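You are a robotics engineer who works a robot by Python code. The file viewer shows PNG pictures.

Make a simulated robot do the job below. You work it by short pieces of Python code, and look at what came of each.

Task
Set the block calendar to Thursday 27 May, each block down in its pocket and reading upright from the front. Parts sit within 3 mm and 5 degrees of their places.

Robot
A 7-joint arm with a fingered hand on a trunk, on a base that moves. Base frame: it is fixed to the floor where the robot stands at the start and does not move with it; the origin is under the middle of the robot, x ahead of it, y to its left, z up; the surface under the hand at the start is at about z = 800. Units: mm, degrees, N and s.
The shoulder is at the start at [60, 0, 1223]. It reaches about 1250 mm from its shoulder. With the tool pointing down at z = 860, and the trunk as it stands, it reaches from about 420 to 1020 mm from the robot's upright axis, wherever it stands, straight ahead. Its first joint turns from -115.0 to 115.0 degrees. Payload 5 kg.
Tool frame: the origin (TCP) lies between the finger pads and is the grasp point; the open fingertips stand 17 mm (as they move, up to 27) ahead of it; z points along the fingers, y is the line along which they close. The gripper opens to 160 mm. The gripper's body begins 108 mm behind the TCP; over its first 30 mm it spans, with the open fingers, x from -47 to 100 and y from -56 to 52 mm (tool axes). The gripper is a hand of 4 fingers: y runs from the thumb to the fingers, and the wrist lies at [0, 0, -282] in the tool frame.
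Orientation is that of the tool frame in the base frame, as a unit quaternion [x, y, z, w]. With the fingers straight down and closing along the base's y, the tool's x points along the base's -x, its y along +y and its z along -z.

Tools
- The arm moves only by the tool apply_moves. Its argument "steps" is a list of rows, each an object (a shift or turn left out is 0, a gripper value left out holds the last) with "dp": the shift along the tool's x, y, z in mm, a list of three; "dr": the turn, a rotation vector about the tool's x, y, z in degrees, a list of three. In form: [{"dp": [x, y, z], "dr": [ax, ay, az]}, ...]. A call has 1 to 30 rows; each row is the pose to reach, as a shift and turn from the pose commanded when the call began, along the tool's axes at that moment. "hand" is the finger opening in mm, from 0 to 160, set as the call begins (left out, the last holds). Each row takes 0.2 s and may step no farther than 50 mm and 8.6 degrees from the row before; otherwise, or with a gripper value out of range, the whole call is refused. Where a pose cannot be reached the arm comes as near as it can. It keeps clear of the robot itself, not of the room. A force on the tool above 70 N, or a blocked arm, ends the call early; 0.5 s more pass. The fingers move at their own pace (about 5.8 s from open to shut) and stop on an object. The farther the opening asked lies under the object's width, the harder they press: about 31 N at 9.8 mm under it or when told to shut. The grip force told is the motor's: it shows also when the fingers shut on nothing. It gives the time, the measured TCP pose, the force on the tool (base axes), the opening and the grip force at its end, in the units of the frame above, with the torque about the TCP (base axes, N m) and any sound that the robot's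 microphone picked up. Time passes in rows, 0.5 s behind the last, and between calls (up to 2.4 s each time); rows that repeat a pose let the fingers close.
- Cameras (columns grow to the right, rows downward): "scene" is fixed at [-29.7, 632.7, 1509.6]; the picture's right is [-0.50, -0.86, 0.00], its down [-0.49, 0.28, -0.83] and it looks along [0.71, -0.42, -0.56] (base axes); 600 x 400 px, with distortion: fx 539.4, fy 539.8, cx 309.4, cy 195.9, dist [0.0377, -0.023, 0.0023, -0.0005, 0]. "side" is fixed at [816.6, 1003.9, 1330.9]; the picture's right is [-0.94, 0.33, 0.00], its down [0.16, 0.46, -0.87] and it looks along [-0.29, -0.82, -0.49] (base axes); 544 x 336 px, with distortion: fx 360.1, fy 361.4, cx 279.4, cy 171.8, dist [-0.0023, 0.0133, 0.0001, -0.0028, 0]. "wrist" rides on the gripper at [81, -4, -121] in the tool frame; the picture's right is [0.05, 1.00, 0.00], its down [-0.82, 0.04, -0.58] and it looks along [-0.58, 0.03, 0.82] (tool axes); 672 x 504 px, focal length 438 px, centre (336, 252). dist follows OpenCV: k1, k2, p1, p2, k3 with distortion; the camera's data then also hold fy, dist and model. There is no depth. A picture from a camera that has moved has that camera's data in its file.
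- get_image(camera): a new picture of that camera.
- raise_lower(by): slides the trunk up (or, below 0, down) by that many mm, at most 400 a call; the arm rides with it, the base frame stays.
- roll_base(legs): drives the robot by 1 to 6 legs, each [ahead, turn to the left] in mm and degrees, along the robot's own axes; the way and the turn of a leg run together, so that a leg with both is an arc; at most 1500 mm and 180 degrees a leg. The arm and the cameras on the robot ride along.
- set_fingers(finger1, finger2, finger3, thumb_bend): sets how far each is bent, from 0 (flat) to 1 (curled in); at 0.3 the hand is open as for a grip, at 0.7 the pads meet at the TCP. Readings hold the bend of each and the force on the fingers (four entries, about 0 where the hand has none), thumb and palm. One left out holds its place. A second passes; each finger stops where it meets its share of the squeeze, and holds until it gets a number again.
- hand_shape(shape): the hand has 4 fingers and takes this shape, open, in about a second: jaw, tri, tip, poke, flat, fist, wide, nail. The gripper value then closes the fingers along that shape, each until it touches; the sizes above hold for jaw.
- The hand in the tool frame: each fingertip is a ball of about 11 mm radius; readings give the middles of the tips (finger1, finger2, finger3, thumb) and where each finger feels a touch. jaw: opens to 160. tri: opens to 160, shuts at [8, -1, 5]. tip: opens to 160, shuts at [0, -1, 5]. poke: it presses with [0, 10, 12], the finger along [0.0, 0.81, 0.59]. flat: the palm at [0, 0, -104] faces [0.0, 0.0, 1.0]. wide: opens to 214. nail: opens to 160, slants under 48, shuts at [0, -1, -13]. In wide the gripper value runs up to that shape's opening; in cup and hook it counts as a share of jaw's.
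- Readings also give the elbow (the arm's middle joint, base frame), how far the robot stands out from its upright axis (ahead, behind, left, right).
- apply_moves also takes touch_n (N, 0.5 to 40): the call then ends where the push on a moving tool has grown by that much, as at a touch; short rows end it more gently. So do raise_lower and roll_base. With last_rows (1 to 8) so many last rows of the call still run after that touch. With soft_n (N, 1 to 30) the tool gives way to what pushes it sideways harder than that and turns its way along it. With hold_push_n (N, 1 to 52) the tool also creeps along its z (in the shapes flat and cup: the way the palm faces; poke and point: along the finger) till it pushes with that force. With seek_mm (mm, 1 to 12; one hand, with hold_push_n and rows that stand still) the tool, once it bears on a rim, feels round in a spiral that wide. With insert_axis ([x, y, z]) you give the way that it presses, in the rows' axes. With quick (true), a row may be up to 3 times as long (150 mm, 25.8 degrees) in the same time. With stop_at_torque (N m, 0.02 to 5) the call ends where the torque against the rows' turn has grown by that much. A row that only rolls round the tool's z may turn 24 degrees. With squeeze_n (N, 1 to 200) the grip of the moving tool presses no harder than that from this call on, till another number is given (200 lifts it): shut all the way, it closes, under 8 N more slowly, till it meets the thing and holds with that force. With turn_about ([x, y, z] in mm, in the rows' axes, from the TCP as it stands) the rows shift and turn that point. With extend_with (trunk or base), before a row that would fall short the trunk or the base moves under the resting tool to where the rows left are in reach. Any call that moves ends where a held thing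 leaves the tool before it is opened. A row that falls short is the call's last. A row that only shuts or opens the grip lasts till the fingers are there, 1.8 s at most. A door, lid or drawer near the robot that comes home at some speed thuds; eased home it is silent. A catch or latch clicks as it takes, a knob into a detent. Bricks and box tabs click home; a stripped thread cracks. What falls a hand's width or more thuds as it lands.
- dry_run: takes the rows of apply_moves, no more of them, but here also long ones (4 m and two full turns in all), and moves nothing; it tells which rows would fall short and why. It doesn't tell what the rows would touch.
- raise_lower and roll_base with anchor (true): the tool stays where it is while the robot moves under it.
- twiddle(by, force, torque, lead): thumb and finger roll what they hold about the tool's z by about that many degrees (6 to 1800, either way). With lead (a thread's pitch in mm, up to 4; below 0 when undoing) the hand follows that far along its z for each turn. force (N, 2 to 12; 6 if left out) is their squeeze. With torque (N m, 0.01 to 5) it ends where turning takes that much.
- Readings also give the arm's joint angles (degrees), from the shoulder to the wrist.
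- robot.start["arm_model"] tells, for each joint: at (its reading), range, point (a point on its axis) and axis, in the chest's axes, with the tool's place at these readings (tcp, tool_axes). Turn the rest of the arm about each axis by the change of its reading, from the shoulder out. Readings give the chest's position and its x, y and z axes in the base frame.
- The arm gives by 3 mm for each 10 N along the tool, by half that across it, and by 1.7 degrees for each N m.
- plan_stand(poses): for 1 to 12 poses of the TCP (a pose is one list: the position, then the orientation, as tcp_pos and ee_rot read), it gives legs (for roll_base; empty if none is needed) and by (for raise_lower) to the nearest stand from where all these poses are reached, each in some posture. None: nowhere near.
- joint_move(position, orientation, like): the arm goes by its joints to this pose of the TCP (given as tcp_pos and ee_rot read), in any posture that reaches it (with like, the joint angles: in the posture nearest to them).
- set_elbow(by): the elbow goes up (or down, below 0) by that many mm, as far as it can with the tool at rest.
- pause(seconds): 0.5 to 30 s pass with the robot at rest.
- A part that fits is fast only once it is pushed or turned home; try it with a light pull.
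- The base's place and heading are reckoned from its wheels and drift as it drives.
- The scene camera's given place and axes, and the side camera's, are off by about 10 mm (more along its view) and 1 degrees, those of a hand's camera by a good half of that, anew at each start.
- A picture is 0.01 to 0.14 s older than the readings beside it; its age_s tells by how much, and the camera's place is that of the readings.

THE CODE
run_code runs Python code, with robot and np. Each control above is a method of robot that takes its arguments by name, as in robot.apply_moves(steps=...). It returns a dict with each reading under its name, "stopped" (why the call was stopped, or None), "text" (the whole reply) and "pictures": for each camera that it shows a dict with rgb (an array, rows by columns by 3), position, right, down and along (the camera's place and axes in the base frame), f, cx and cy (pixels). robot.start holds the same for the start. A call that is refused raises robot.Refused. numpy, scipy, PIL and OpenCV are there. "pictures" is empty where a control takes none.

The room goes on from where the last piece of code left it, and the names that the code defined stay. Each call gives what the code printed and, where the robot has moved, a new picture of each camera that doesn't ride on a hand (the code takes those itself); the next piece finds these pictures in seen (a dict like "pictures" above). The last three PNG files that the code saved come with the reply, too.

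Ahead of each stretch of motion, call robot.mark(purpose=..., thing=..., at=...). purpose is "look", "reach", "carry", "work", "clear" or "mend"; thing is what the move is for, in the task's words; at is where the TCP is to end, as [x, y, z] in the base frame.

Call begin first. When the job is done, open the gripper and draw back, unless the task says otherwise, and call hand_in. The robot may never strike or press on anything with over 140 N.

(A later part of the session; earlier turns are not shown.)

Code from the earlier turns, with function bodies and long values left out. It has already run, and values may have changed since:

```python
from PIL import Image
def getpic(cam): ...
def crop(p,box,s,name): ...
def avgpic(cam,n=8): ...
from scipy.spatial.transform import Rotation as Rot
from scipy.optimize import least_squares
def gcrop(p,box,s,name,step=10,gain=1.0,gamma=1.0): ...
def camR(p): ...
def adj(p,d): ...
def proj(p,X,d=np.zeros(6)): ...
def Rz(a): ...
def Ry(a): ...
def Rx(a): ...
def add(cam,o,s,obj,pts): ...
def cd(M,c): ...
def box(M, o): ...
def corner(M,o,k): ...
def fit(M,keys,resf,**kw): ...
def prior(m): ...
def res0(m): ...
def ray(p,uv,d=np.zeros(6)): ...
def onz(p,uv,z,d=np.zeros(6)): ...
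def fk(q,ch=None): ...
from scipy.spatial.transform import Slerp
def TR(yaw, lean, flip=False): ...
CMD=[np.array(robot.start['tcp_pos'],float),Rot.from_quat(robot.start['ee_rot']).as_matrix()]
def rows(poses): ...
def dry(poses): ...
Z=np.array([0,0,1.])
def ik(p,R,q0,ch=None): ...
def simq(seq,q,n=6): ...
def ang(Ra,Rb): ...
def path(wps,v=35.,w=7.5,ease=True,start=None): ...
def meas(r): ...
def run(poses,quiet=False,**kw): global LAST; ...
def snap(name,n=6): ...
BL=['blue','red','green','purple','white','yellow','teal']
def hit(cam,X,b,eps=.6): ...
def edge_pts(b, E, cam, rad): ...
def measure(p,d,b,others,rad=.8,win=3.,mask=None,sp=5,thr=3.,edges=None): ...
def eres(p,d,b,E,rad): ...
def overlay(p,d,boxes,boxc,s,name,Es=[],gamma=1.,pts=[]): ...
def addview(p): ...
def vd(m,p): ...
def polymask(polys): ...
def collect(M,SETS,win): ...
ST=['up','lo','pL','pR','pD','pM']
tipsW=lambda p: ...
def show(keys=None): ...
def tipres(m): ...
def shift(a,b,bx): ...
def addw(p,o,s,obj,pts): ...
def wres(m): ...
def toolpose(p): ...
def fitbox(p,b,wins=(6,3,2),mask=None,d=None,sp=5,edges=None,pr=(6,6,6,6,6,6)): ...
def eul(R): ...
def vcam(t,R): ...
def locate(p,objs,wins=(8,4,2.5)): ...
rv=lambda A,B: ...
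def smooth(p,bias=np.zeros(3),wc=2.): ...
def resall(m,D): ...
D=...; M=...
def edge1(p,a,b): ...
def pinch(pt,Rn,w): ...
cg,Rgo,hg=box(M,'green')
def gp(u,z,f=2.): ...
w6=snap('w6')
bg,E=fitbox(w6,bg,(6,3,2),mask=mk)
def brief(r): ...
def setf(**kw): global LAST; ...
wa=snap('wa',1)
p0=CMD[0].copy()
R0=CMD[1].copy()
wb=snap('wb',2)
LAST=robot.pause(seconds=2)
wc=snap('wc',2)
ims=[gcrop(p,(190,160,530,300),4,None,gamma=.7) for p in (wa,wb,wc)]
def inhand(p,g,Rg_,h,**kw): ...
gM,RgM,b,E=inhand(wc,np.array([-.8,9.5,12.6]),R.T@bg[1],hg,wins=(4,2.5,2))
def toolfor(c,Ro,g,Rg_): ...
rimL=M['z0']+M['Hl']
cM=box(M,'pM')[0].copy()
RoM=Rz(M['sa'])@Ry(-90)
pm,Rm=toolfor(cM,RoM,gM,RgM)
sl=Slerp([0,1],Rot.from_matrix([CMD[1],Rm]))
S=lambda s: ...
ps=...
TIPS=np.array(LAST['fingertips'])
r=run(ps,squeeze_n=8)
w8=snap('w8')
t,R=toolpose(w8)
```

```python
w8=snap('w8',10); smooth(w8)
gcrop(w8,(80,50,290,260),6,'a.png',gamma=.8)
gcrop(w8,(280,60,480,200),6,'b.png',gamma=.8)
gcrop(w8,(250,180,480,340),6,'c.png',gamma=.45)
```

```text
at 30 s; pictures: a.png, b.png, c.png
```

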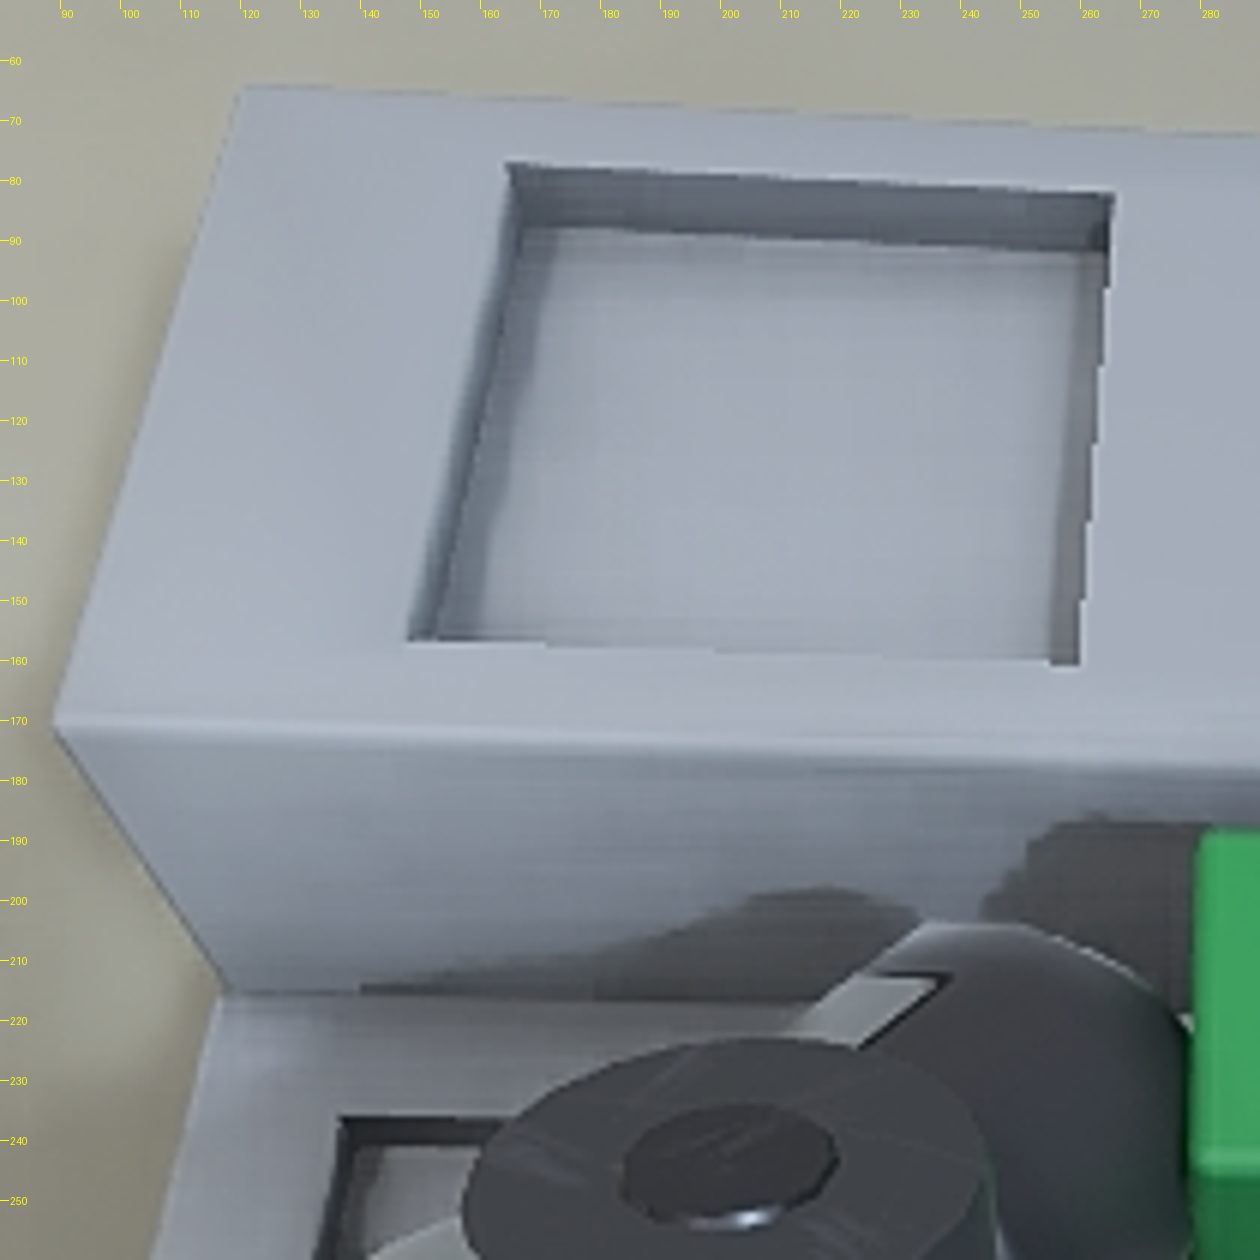

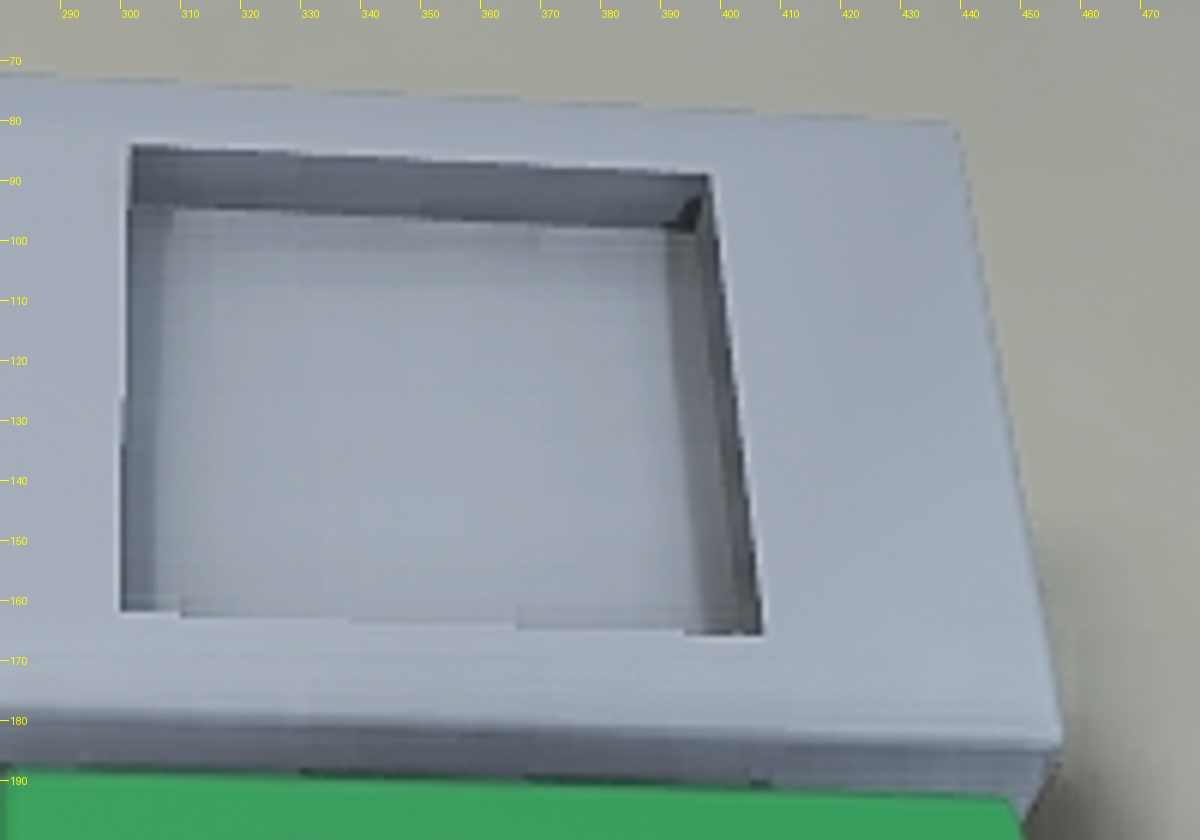

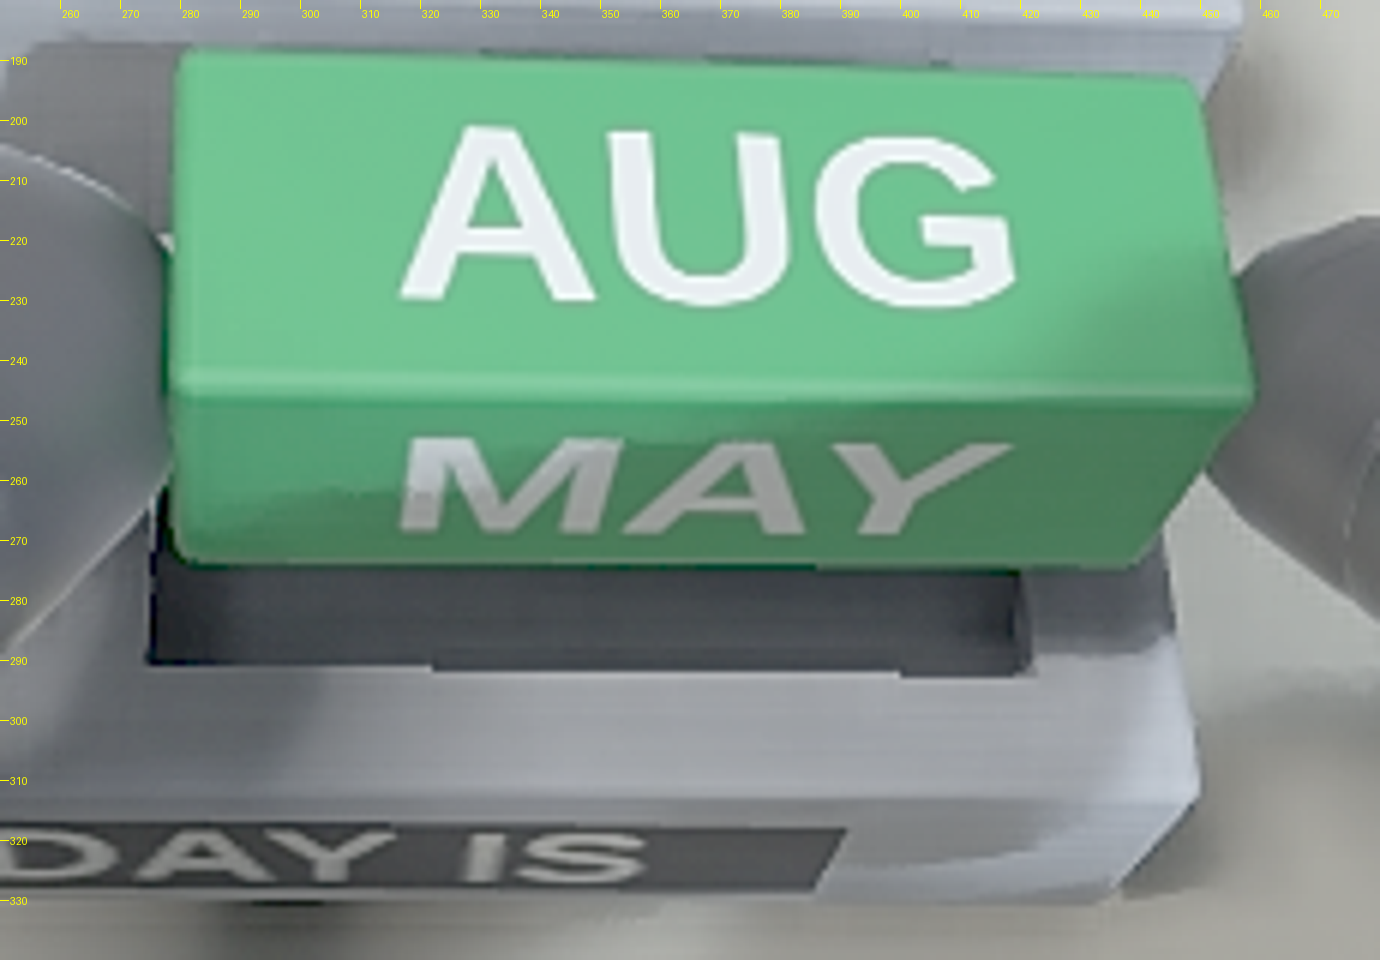

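```python
M['pdep2']=5.
addw(w8,(80,50),6,'up',{'++t':(241,84),'-+t':(48,722)})
addw(w8,(80,50),6,'lo',{'++t':(222,992)})
addw(w8,(80,50),6,'pL',{'++t':(505,162),'+-t':(1115,195),'--t':(1078,664),'-+t':(405,640),'++b':(528,225)})
addw(w8,(80,50),6,'pD',{'++t':(339,1115),'++b':(355,1145)})
addw(w8,(280,60),6,'up',{'+-t':(958,122),'--t':(1066,742)})
addw(w8,(280,60),6,'pR',{'++t':(131,144),'+-t':(710,175),'--t':(765,636),'-+t':(119,612),'++b':(136,206),'+-b':(697,232)})
addw(w8,(250,180),6,'pM',{'-+t':(147,665),'--t':(1037,677)})
addw(w8,(250,180),6,'lo',{'--t':(1203,799),'--b':(1103,906)})
# the stand is seen closely in w3 and w8; pocket clearance is taken as alike for all pockets
M['clr']=1.8
def sres(m): return np.array([m['pc']-m['cube'],m['pbw']-m['bw'],m['pdl']-m['ld'],m['pml']-m['lm']])/.15-m['clr']/.15
M,sd,r=fit(M,list(M),lambda m:np.r_[resall(m,D),tipres(m),wres(m),sres(m)],max_nfev=12); print(np.sqrt(np.mean(r.fun**2)),wres(M).round(1))
show([k for k in M if not any(k.startswith(x) for x in BL+['scene','side','w0','w1','w4','w5'])])
hg=box(M,'green')[2]
gM,RgM,b,E=inhand(w8,gM+[0,1.6,0],RgM,hg,wins=(3,2.5,2)); print(gM)
def standframe(m): return np.array([m['sx'],m['sy'],m['z0']]),Rz(m['sa'])
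def truetool(p):
    c,R=adj(p,cd(M,p['name'])); return toolpose(dict(position=c,right=R[:,0],down=R[:,1],along=R[:,2]))
t,R=truetool(w8); print('true-cmd',t-CMD[0],rv(R,CMD[1]))
O,Rs=standframe(M); cM=box(M,'pM')[0].copy(); cM[2]=M['z0']+M['Hl']+hg[0]
print('bar vs rim pose',Rs.T@(t+R@gM-cM),rv(Rs.T@R@RgM,Ry(-90)))
overlay(w8,vd(M,w8),[box(M,'pM'),(t+R@gM,R@RgM,hg)],(250,180,480,340),6,'a.png',[E],gamma=.45)
```

```text
0.6215427500638013 [ 0.3  1.  -0.1  0.1  0.1  0.9 -1.7  0.7  1.5  0.6 -0.3 -0.3 -0.6  0.
 -0.5 -0.6 -0.   1.3  1.9 -0.  -0.7 -0.5 -0.8 -0.6 -0.3 -0.2 -1.   0.8
  1.4 -0.5 -0.5  0.1 -0.2 -0.5 -1.1 -1.8  1.6  1.1  0.9 -0.2  0.  -0.9
  0.3 -0.9 -0.2  1.6 -0.1 -1.8  0.8  0.8 -0.1  0.1  0.4 -0.7 -1.9 -1.
 -0.   0.7  0.1  1.1  0.4 -0.3 -0.5  0.2  1.2 -0.3  0.6  0.8  0.2  0.2
  0.2 -0.6  1.2 -0.4 -1.4  0.2 -0.6  0.7 -0.1  0.5 -0.   0.3 -0.7 -0.4
  0.3 -0.8 -0.7  0.5 -0.4 -0.7  0.   0.3  0.4 -0.5  0.5 -0.2  0.  -0.5]
zt 803.8 ± 0.6 | z0 803.02 ± 0.81 | cube 43.51 ± 0.13 | bw 23.65 ± 0.1 | lm 63.4 ± 0.17 | ld 45.62 ± 0.15 | sx 682.32 ± 0.57 | sy -1.96 ± 0.56 | sa 5.08 ± 0.1 | W 148.56 ± 0.42 | Du 61.06 ± 0.26 | Dl 45.71 ± 0.24 | Hu 56.66 ± 0.49 | Hl 25.19 ± 0.49 | pc 45.21 ± 0.15 | pcx 31.03 ± 0.17 | pcy 30.93 ± 0.1 | pbx -23.85 ± 0.18 | pbw 25.37 ± 0.17 | pdy 39.96 ± 0.19 | pdl 47.32 ± 0.23 | pmy -30.77 ± 0.17 | pml 64.93 ± 0.23 | wrist0 0.2 ± 0.42 | wrist1 -3.01 ± 0.36 | wrist2 -8.7 ± 0.63 | wrist3 0.07 ± 0.06 | wrist4 -0.07 ± 0.08 | wrist5 0.17 ± 0.07 | rad 0.84 ± 0.15 | rf 10.71 ± 0.33 | rt 12.32 ± 0.36 | w30 -0.33 ± 0.41 | w31 0.23 ± 0.42 | w32 -0.21 ± 0.43 | w33 -0.07 ± 0.08 | w34 0.0 ± 0.08 | w35 0.03 ± 0.08 | pdep 5.94 ± 0.19 | w80 0.22 ± 0.45 | w81 -0.23 ± 0.42 | w82 0.26 ± 0.41 | w83 -0.02 ± 0.08 | w84 0.0 ± 0.08 | w85 -0.05 ± 0.07 | pdep2 3.98 ± 0.48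 | clr 1.66 ± 0.18 | 
 fit n 73 med 0.24 sd [0.14 0.07 0.24 0.44 0.22 0.25]
[-1.00797049 10.59023246 13.44723759]
true-cmd [ 1.19278716 -0.2433023  -0.27730092] [0.14 0.15 0.27]
bar vs rim pose [-2.20568043 -2.11789325 21.02496382] [ 1.29 -0.36  1.58]
at 30 s; pictures: a.png
```

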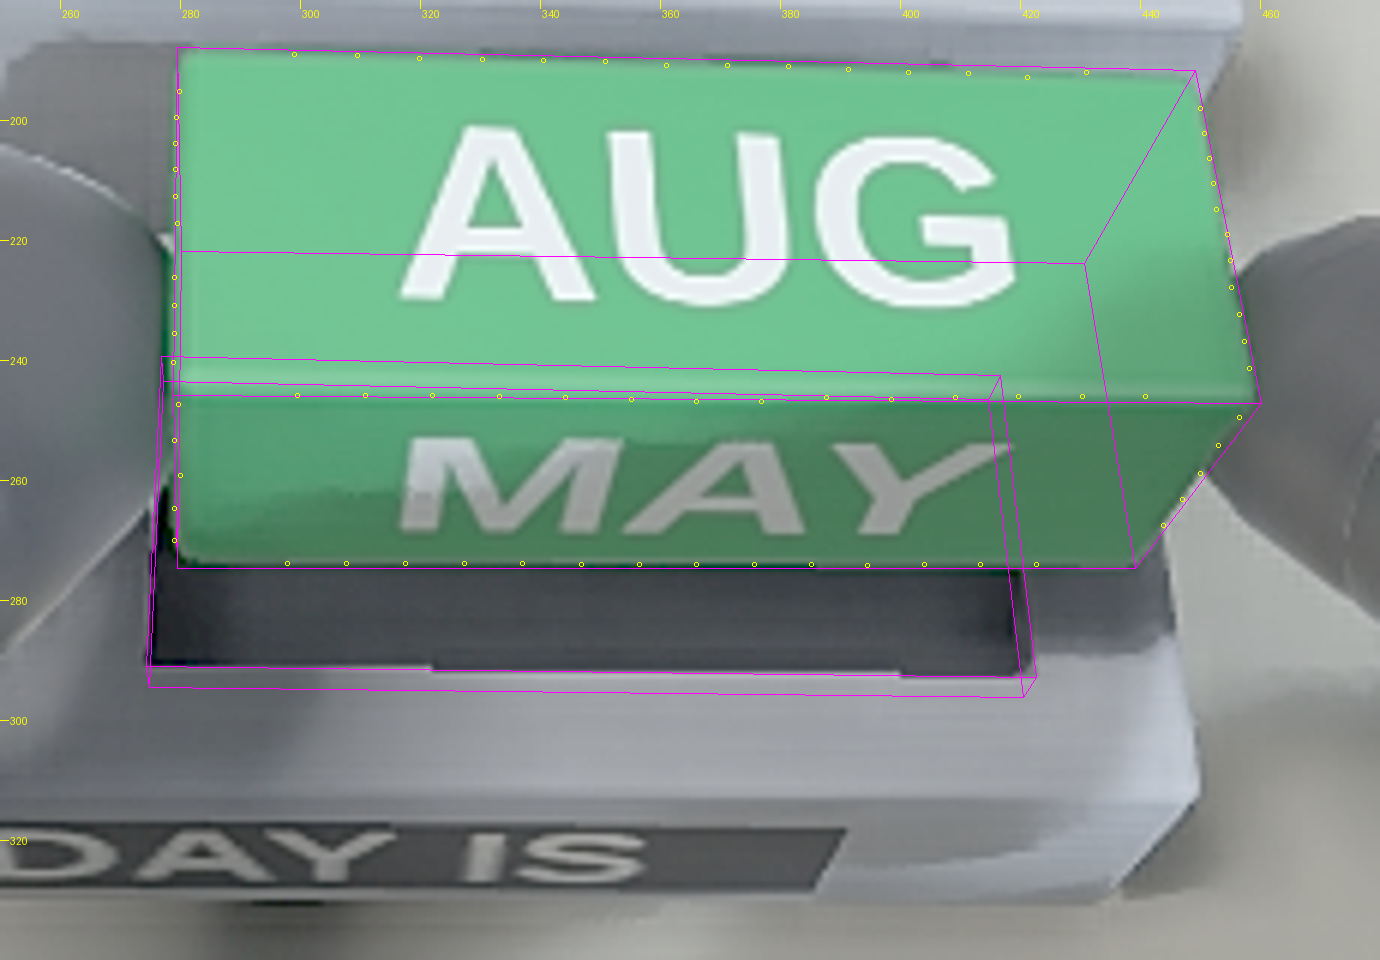

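```python
def cmdfor(tt,Rt,t,R):
    # command that brings the seen tool pose (t,R) to (tt,Rt)
    return CMD[0]+(tt-t), Rt@R.T@CMD[1]
RoM=Rs@Ry(-90); pm,Rm=cmdfor(*toolfor(cM,RoM,gM,RgM),t,R)
r=run(path([(pm+2.5*Z,Rm)],v=12),quiet=True); brief(r)
w9=snap('w9',6); smooth(w9); addview(w9)
def locstand(p,held=[],mask=None,wins=(6,3,2),occ=[]):
    x=np.zeros(6); d0=cd(M,'wrist'); top=lambda a,s,v:a<2 and s[2]>0
    sel={'up':top,'lo':lambda a,s,v:a<2 and s[2]>0 and not(a==1 and s[0]>0)}
    for k in ('pL','pR','pD','pM'):
        if k not in occ: sel[k]=lambda a,s,v:a<2 and s[2]>0 and not(a==1 and s[0]<0)
    for w in wins:
        Es=[(o,measure(p,d0+x,box(M,o),held,0.,w,mask,thr=2.5,edges=e)) for o,e in sel.items()]
        f=lambda x:np.r_[np.concatenate([eres(p,d0+x,box(M,o),E,0.)/.5 for o,E in Es if len(E)]),x/[.8,.8,.8,.1,.1,.1]]
        r=least_squares(f,x,loss='cauchy',f_scale=max(1.4,w/2)); x=r.x
    print(' stand fit',len(r.fun),np.median(abs(r.fun)).round(2),x.round(2))
    for i in range(6): M[p['name']+str(i)]=x[i]
    return [E for o,E in Es]
HM=polymask([[(0,290),(110,280),(150,250),(160,225),(215,215),(230,198),(260,198),(282,220),(280,270),(252,300),(250,335),(150,385),(175,504),(0,504)],[(450,230),(470,210),(500,212),(580,250),(672,320),(672,504),(500,504),(490,310),(447,262)]])
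t,R=toolpose(w9); Es=locstand(w9,[(t+R@gM,R@RgM,hg)],HM,wins=(4,2.5,2))
gM,RgM,b,E=inhand(w9,gM,RgM,hg,wins=(2.5,2)); print(gM)
t,R=truetool(w9); print('true-cmd',t-CMD[0],rv(R,CMD[1]))
print('bar vs rim pose',Rs.T@(t+R@gM-cM),rv(Rs.T@R@RgM,Ry(-90)))
overlay(w9,vd(M,w9),[box(M,o) for o in ST]+[(t+R@gM,R@RgM,hg)],(40,30,520,400),2.8,'a.png',Es+[E],gamma=.6)
gcrop(w9,(250,170,490,350),5.5,'b.png',gamma=.45)
```

```text
rows 4 stopped None err [ 1.7  1.4 -1.1] [0.01 0.1  0.36]
{'time_s': 31.6, 'stopped': None, 'wrist_force': [-0.5, -0.2, -0.3], 'grip_width': 143.2, 'finger_force': 3.8, 'shape': 'fingers', 'bend': [0.04, 0.49, 0.02, 0.6], 'finger forces': [0.0, 3.6, 0.0, 0.0, 3.4, 0.0], 'fingertips': [[30.0, 123.1, -13.8], [0.3, 52.1, 6.9], [-30.6, 124.7, -13.2], [0.2, -31.1, 3.7]], 'touch': [None, [0.3, 44.1, 5.3], None, [-0.3, -21.1, 4.8]], 'heard': None}
 stand fit 181 0.96 [ 0.89 -1.51 -0.53 -0.36 -0.09 -0.32]
 fit n 75 med 0.45 sd [0.16 0.09 0.27 0.5  0.21 0.27]
[-1.0722098  10.69137974 13.55719977]
true-cmd [ 1.10558793 -0.30301871  0.51425952] [-0.11  0.45  0.46]
bar vs rim pose [-0.02925907 -0.15450672  3.17739799] [-0.09  0.36  0.22]
at 32 s; pictures: scene, side, a.png, b.png
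```

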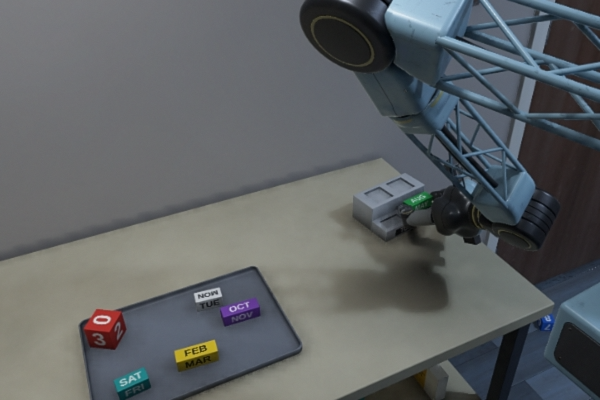

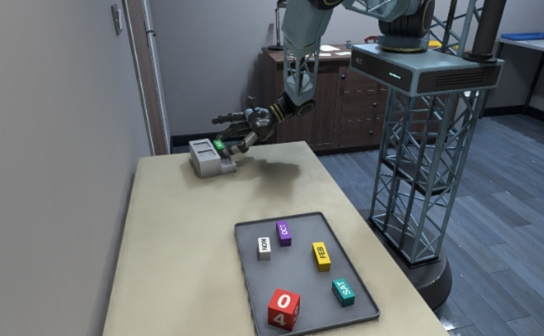

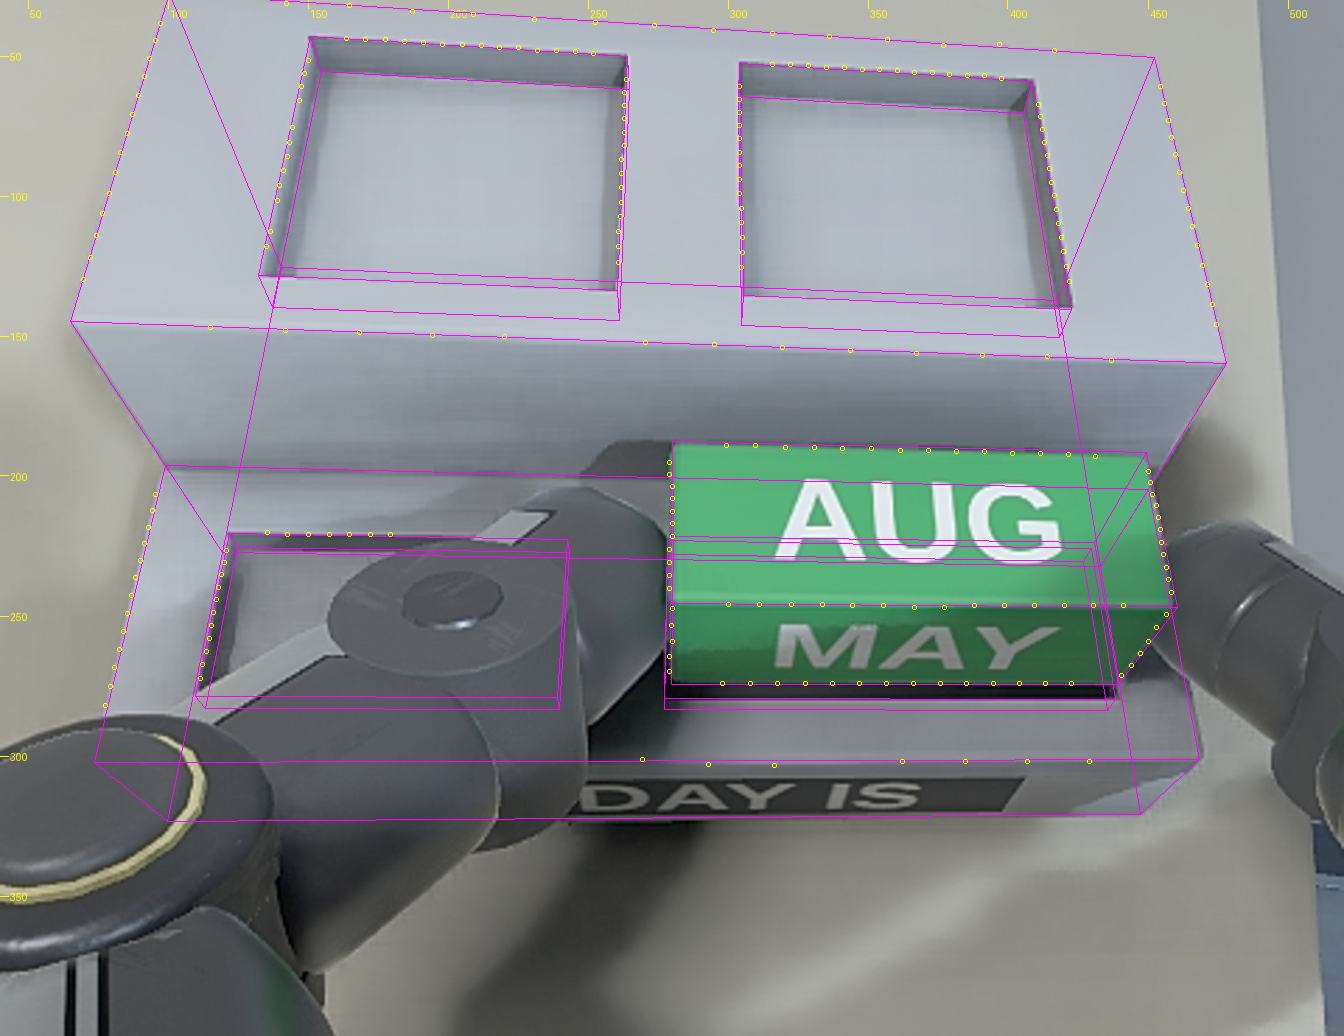

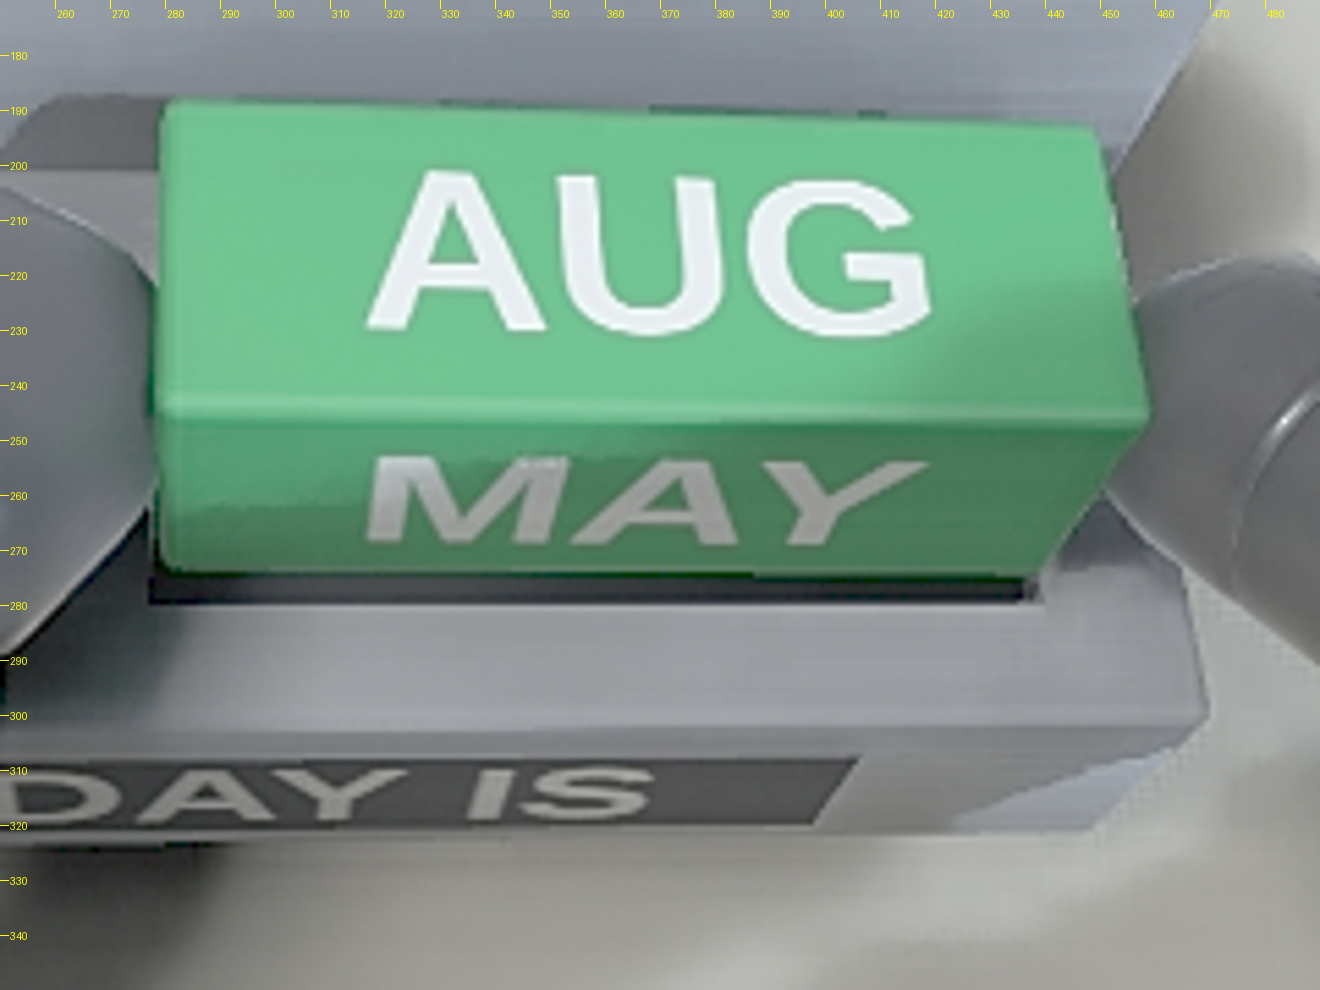

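```python
p0,R0=CMD[0].copy(),CMD[1].copy()
r=run([(p0-d*Z,R0) for d in (2,4,5.5,7)],touch_n=2.5,quiet=True); brief(r)
def check(name,g,Rg_,h,c,Ro,mask,box_=(40,30,520,400),extra=[],occ=[]):
    p=snap(name,6); smooth(p); addview(p)
    g,Rg_,b,E=inhand(p,g,Rg_,h,wins=(4,2.5,2))
    Es=locstand(p,[b]+extra,mask,wins=(5,2.5,2),occ=occ)
    t,R=truetool(p); print('in hand',g.round(2),'true-cmd',(t-CMD[0]).round(2),rv(R,CMD[1]))
    print('block vs rim pose',(Rs.T@(t+R@g-c)).round(2),rv(Rs.T@R@Rg_,Rs.T@Ro))
    overlay(p,vd(M,p),[box(M,o) for o in ST]+[(t+R@g,R@Rg_,h)]+extra,box_,1340/(box_[2]-box_[0]),'a.png',Es+[E],gamma=.6)
    return p,g,Rg_,t,R
w10,gM,RgM,t,R=check('w10',gM,RgM,hg,cM,RoM,HM)
gcrop(w10,(250,170,490,350),5.5,'b.png',gamma=.45)
```

```text
rows 4 stopped stopped in row 3: the force on the tool changed by as much as was asked; the commanded pose now lies on the row's line, as far along as the tool got err [ 1.9 -0.   3.2] [0.02 0.16 0.36]
{'time_s': 32.8, 'stopped': "stopped in row 3: the force on the tool changed by as much as was asked; the commanded pose now lies on the row's line, as far along as the tool got", 'wrist_force': [1.2, -1.2, 0.7], 'grip_width': 146.6, 'finger_force': 1.2, 'shape': 'fingers', 'bend': [0.04, 0.5, 0.0, 0.59], 'finger forces': [0.0, 1.2, 0.0, 0.0, 0.1, 0.0], 'fingertips': [[30.1, 121.8, -13.5], [0.1, 50.5, 7.2], [-29.9, 126.0, -16.0], [0.1, -35.1, 4.5]], 'touch': [None, [-0.2, 41.9, 6.1], None, None], 'heard': None}
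 fit n 62 med 0.41 sd [0.17 0.08 0.28 0.56 0.3  0.35]
 stand fit 186 0.94 [ 1.55 -0.94 -1.81 -0.59 -0.15 -0.33]
in hand [1.06 9.84 9.13] true-cmd [-0.92 -1.13  1.74] [-0.1   0.48  0.16]
block vs rim pose [-3.09  0.32  4.43] [ 0.24 -1.52 -0.5 ]
at 33 s; pictures: scene, side, a.png, b.png
```

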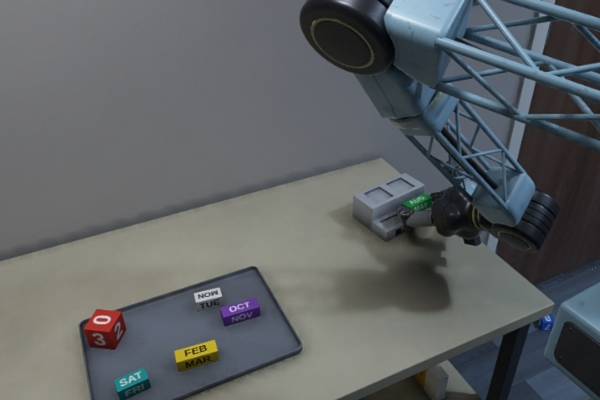

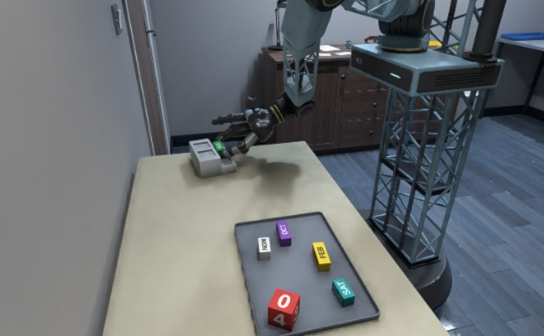

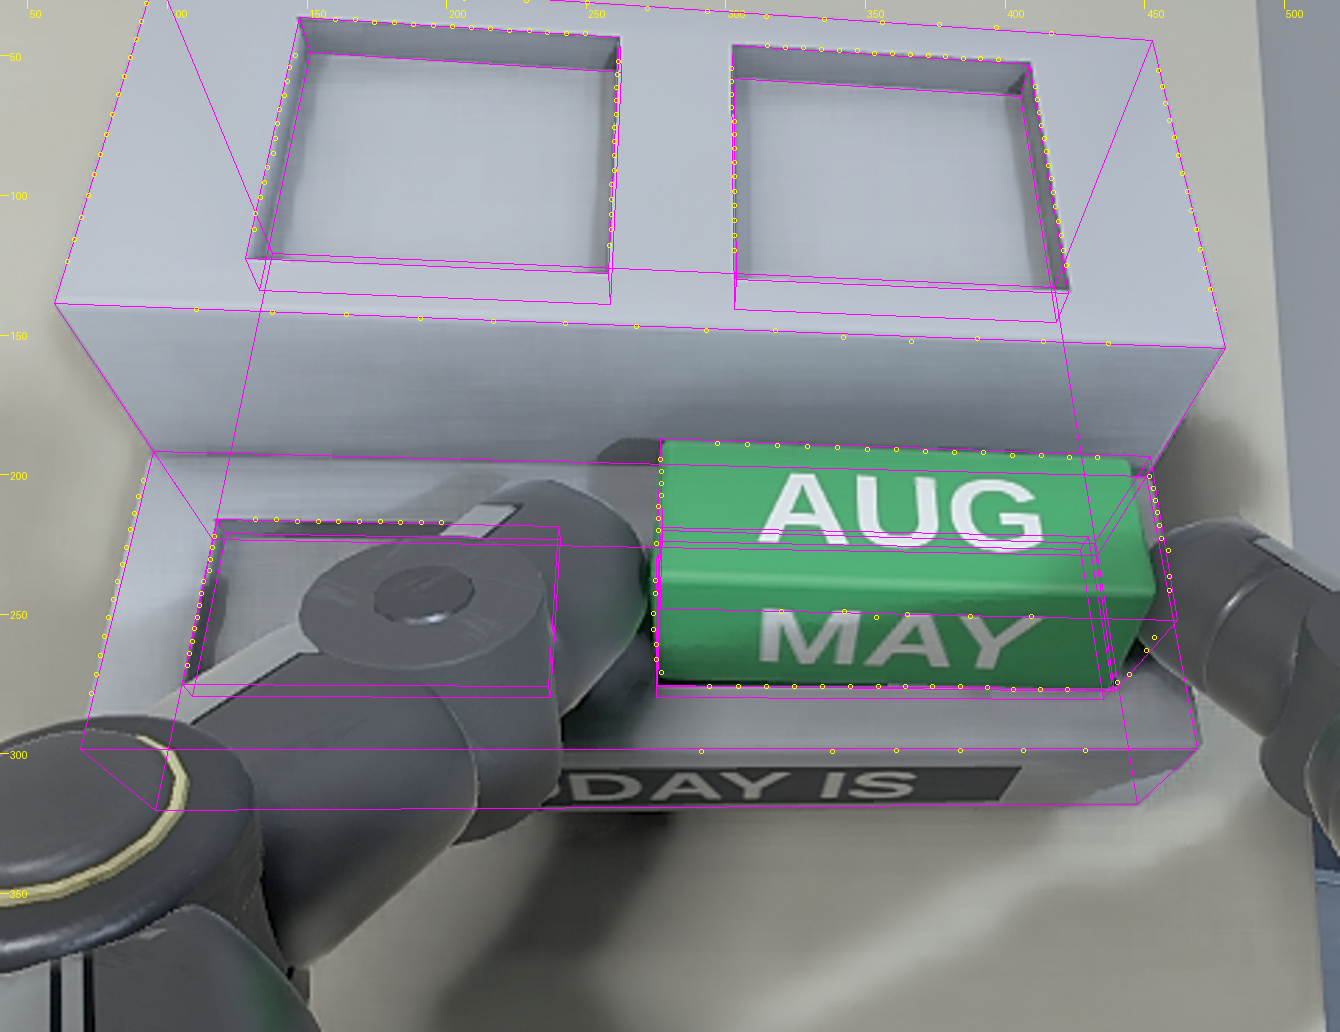

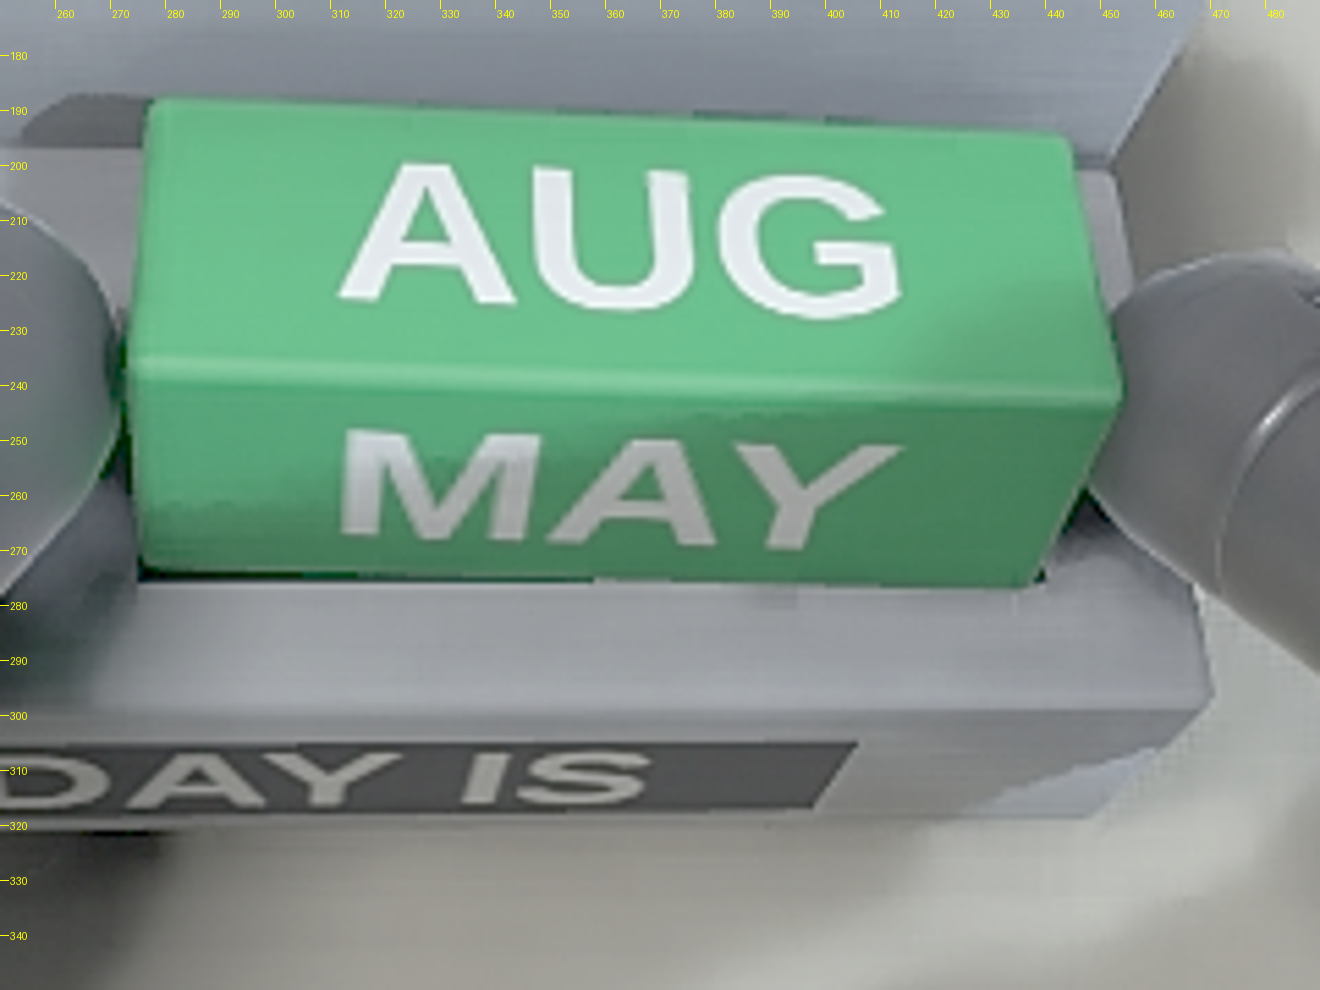

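```python
CMD[0]=p0-3.6*Z; CMD[1]=R0
w10=snap('w10',8); smooth(w10)
t,R=truetool(w10)
b0=(cM+Rs@np.array([1.5,.5,-2]),Rs@Ry(10)@Ry(-90),hg)
Es=locstand(w10,[b0],HM,wins=(5,2.5,2)); t,R=truetool(w10); print('true-cmd',t-CMD[0])
b,E=fitbox(w10,b0,(5,3,2),d=vd(M,w10))
print((Rs.T@(b[0]-cM)).round(2),rv(Rs.T@b[1],Ry(-90)))
pc_=cM-hg[0]*Z
for sy in (1,-1):
    for sz in (1,-1): print(sy,'front' if sz>0 else 'back',(Rs.T@(b[0]+b[1]@(hg*[-1,sy,sz])-pc_)).round(2))
print(box(M,'pM')[2])
overlay(w10,vd(M,w10),[box(M,'pM'),b],(250,170,490,350),5.5,'a.png',[E],gamma=.45)
```

```text
stand fit 187 0.97 [ 1.62 -1.52 -1.13 -0.52 -0.18 -0.29]
true-cmd [ 0.99613594 -1.12635185  1.3756471 ]
 fit n 75 med 0.49 sd [0.15 0.08 0.24 0.57 0.25 0.33]
[ 0.1   0.39 -1.02] [-0.88  7.99 -1.34]
1 front [-12.55  32.21   0.2 ]
1 back [10.87 31.63 -3.08]
-1 front [-13.96 -31.17   1.27]
-1 back [  9.46 -31.74  -2.01]
[12.68256607 32.46280189  1.98933649]
at 33 s; pictures: a.png
```

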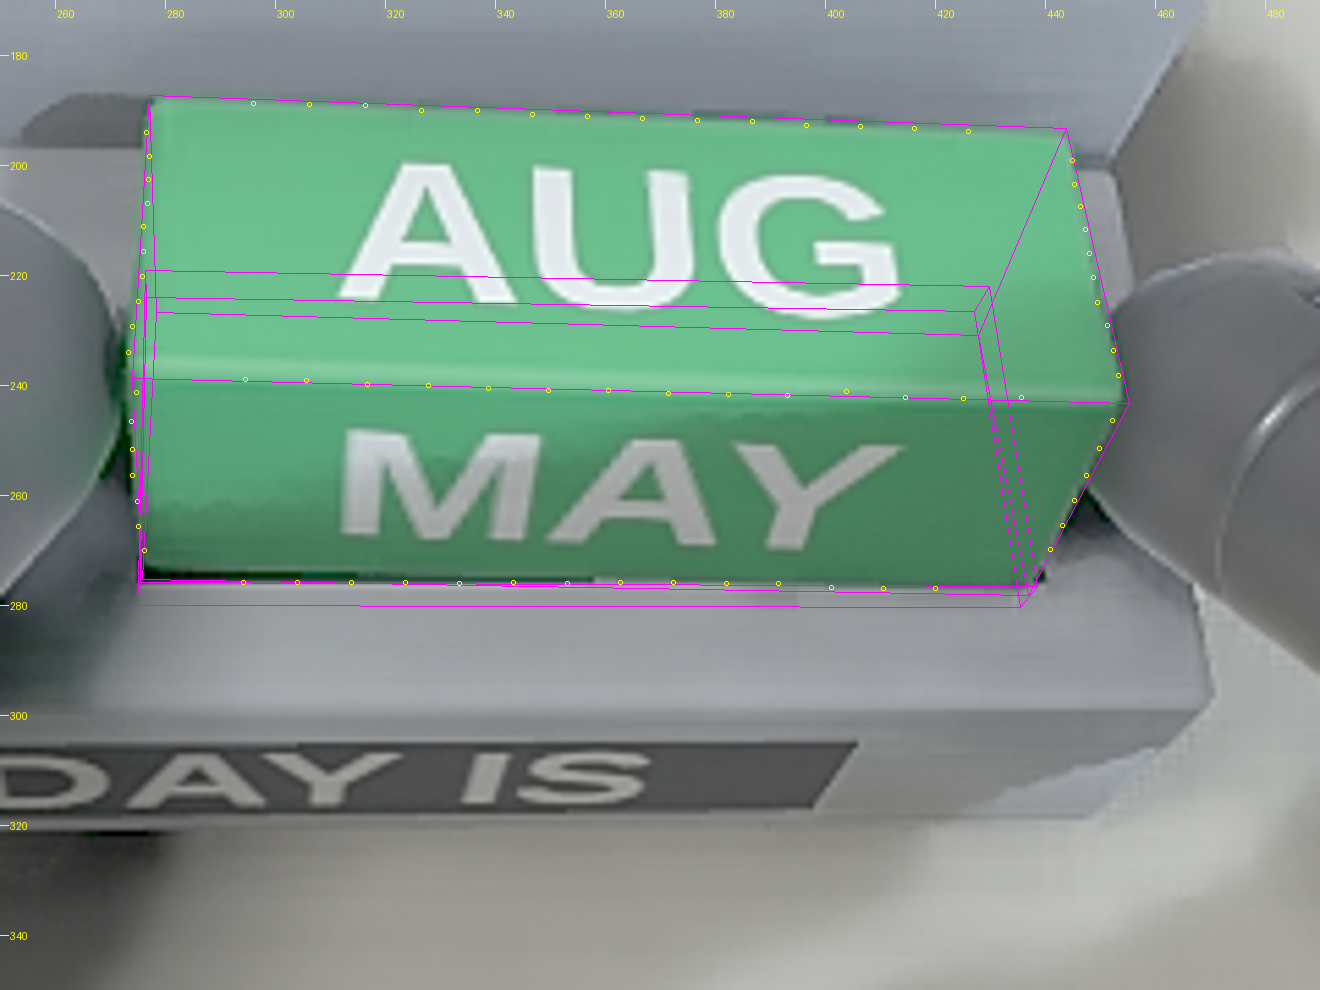

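```python
p0,R0=CMD[0].copy(),CMD[1].copy(); xs,ys=Rs[:,0],Rs[:,1]
r=run([(p0+1.2*xs,R0),(p0+1.7*xs-.5*Z,R0),(p0+1.6*xs-2.8*Z,R0)],quiet=True); brief(r)
w11=snap('w11',6); smooth(w11); addview(w11)
b0=(cM-4*Z,RoM,hg)
Es=locstand(w11,[b0],HM,wins=(5,2.5,2)); t,R=truetool(w11); print('true-cmd',t-CMD[0])
overlay(w11,vd(M,w11),[box(M,'pM'),b0],(250,170,490,350),5.5,'a.png',gamma=.45)
gcrop(w11,(250,170,490,350),5.5,'b.png',gamma=.45)
```

```text
rows 3 stopped None err [2.4 0.8 2.5] [ 0.41 -0.08  0.61]
{'time_s': 33.9, 'stopped': None, 'wrist_force': [-0.8, 0.5, 5.9], 'grip_width': 140.6, 'finger_force': 4.1, 'shape': 'fingers', 'bend': [0.05, 0.49, 0.0, 0.61], 'finger forces': [0.0, 1.7, 0.0, 0.0, 6.0, 0.0], 'fingertips': [[29.3, 120.2, -9.6], [-0.9, 53.0, 6.7], [-29.9, 126.0, -16.0], [-0.1, -32.2, 4.6]], 'touch': [None, [0.4, 43.9, 6.9], None, [-5.5, -33.8, 15.2]], 'heard': None}
 stand fit 187 0.99 [ 0.48 -1.56 -2.47 -0.42 -0.06 -0.44]
true-cmd [0.46271196 0.4140945  3.74015204]
at 34 s; pictures: scene, side, a.png, b.png
```

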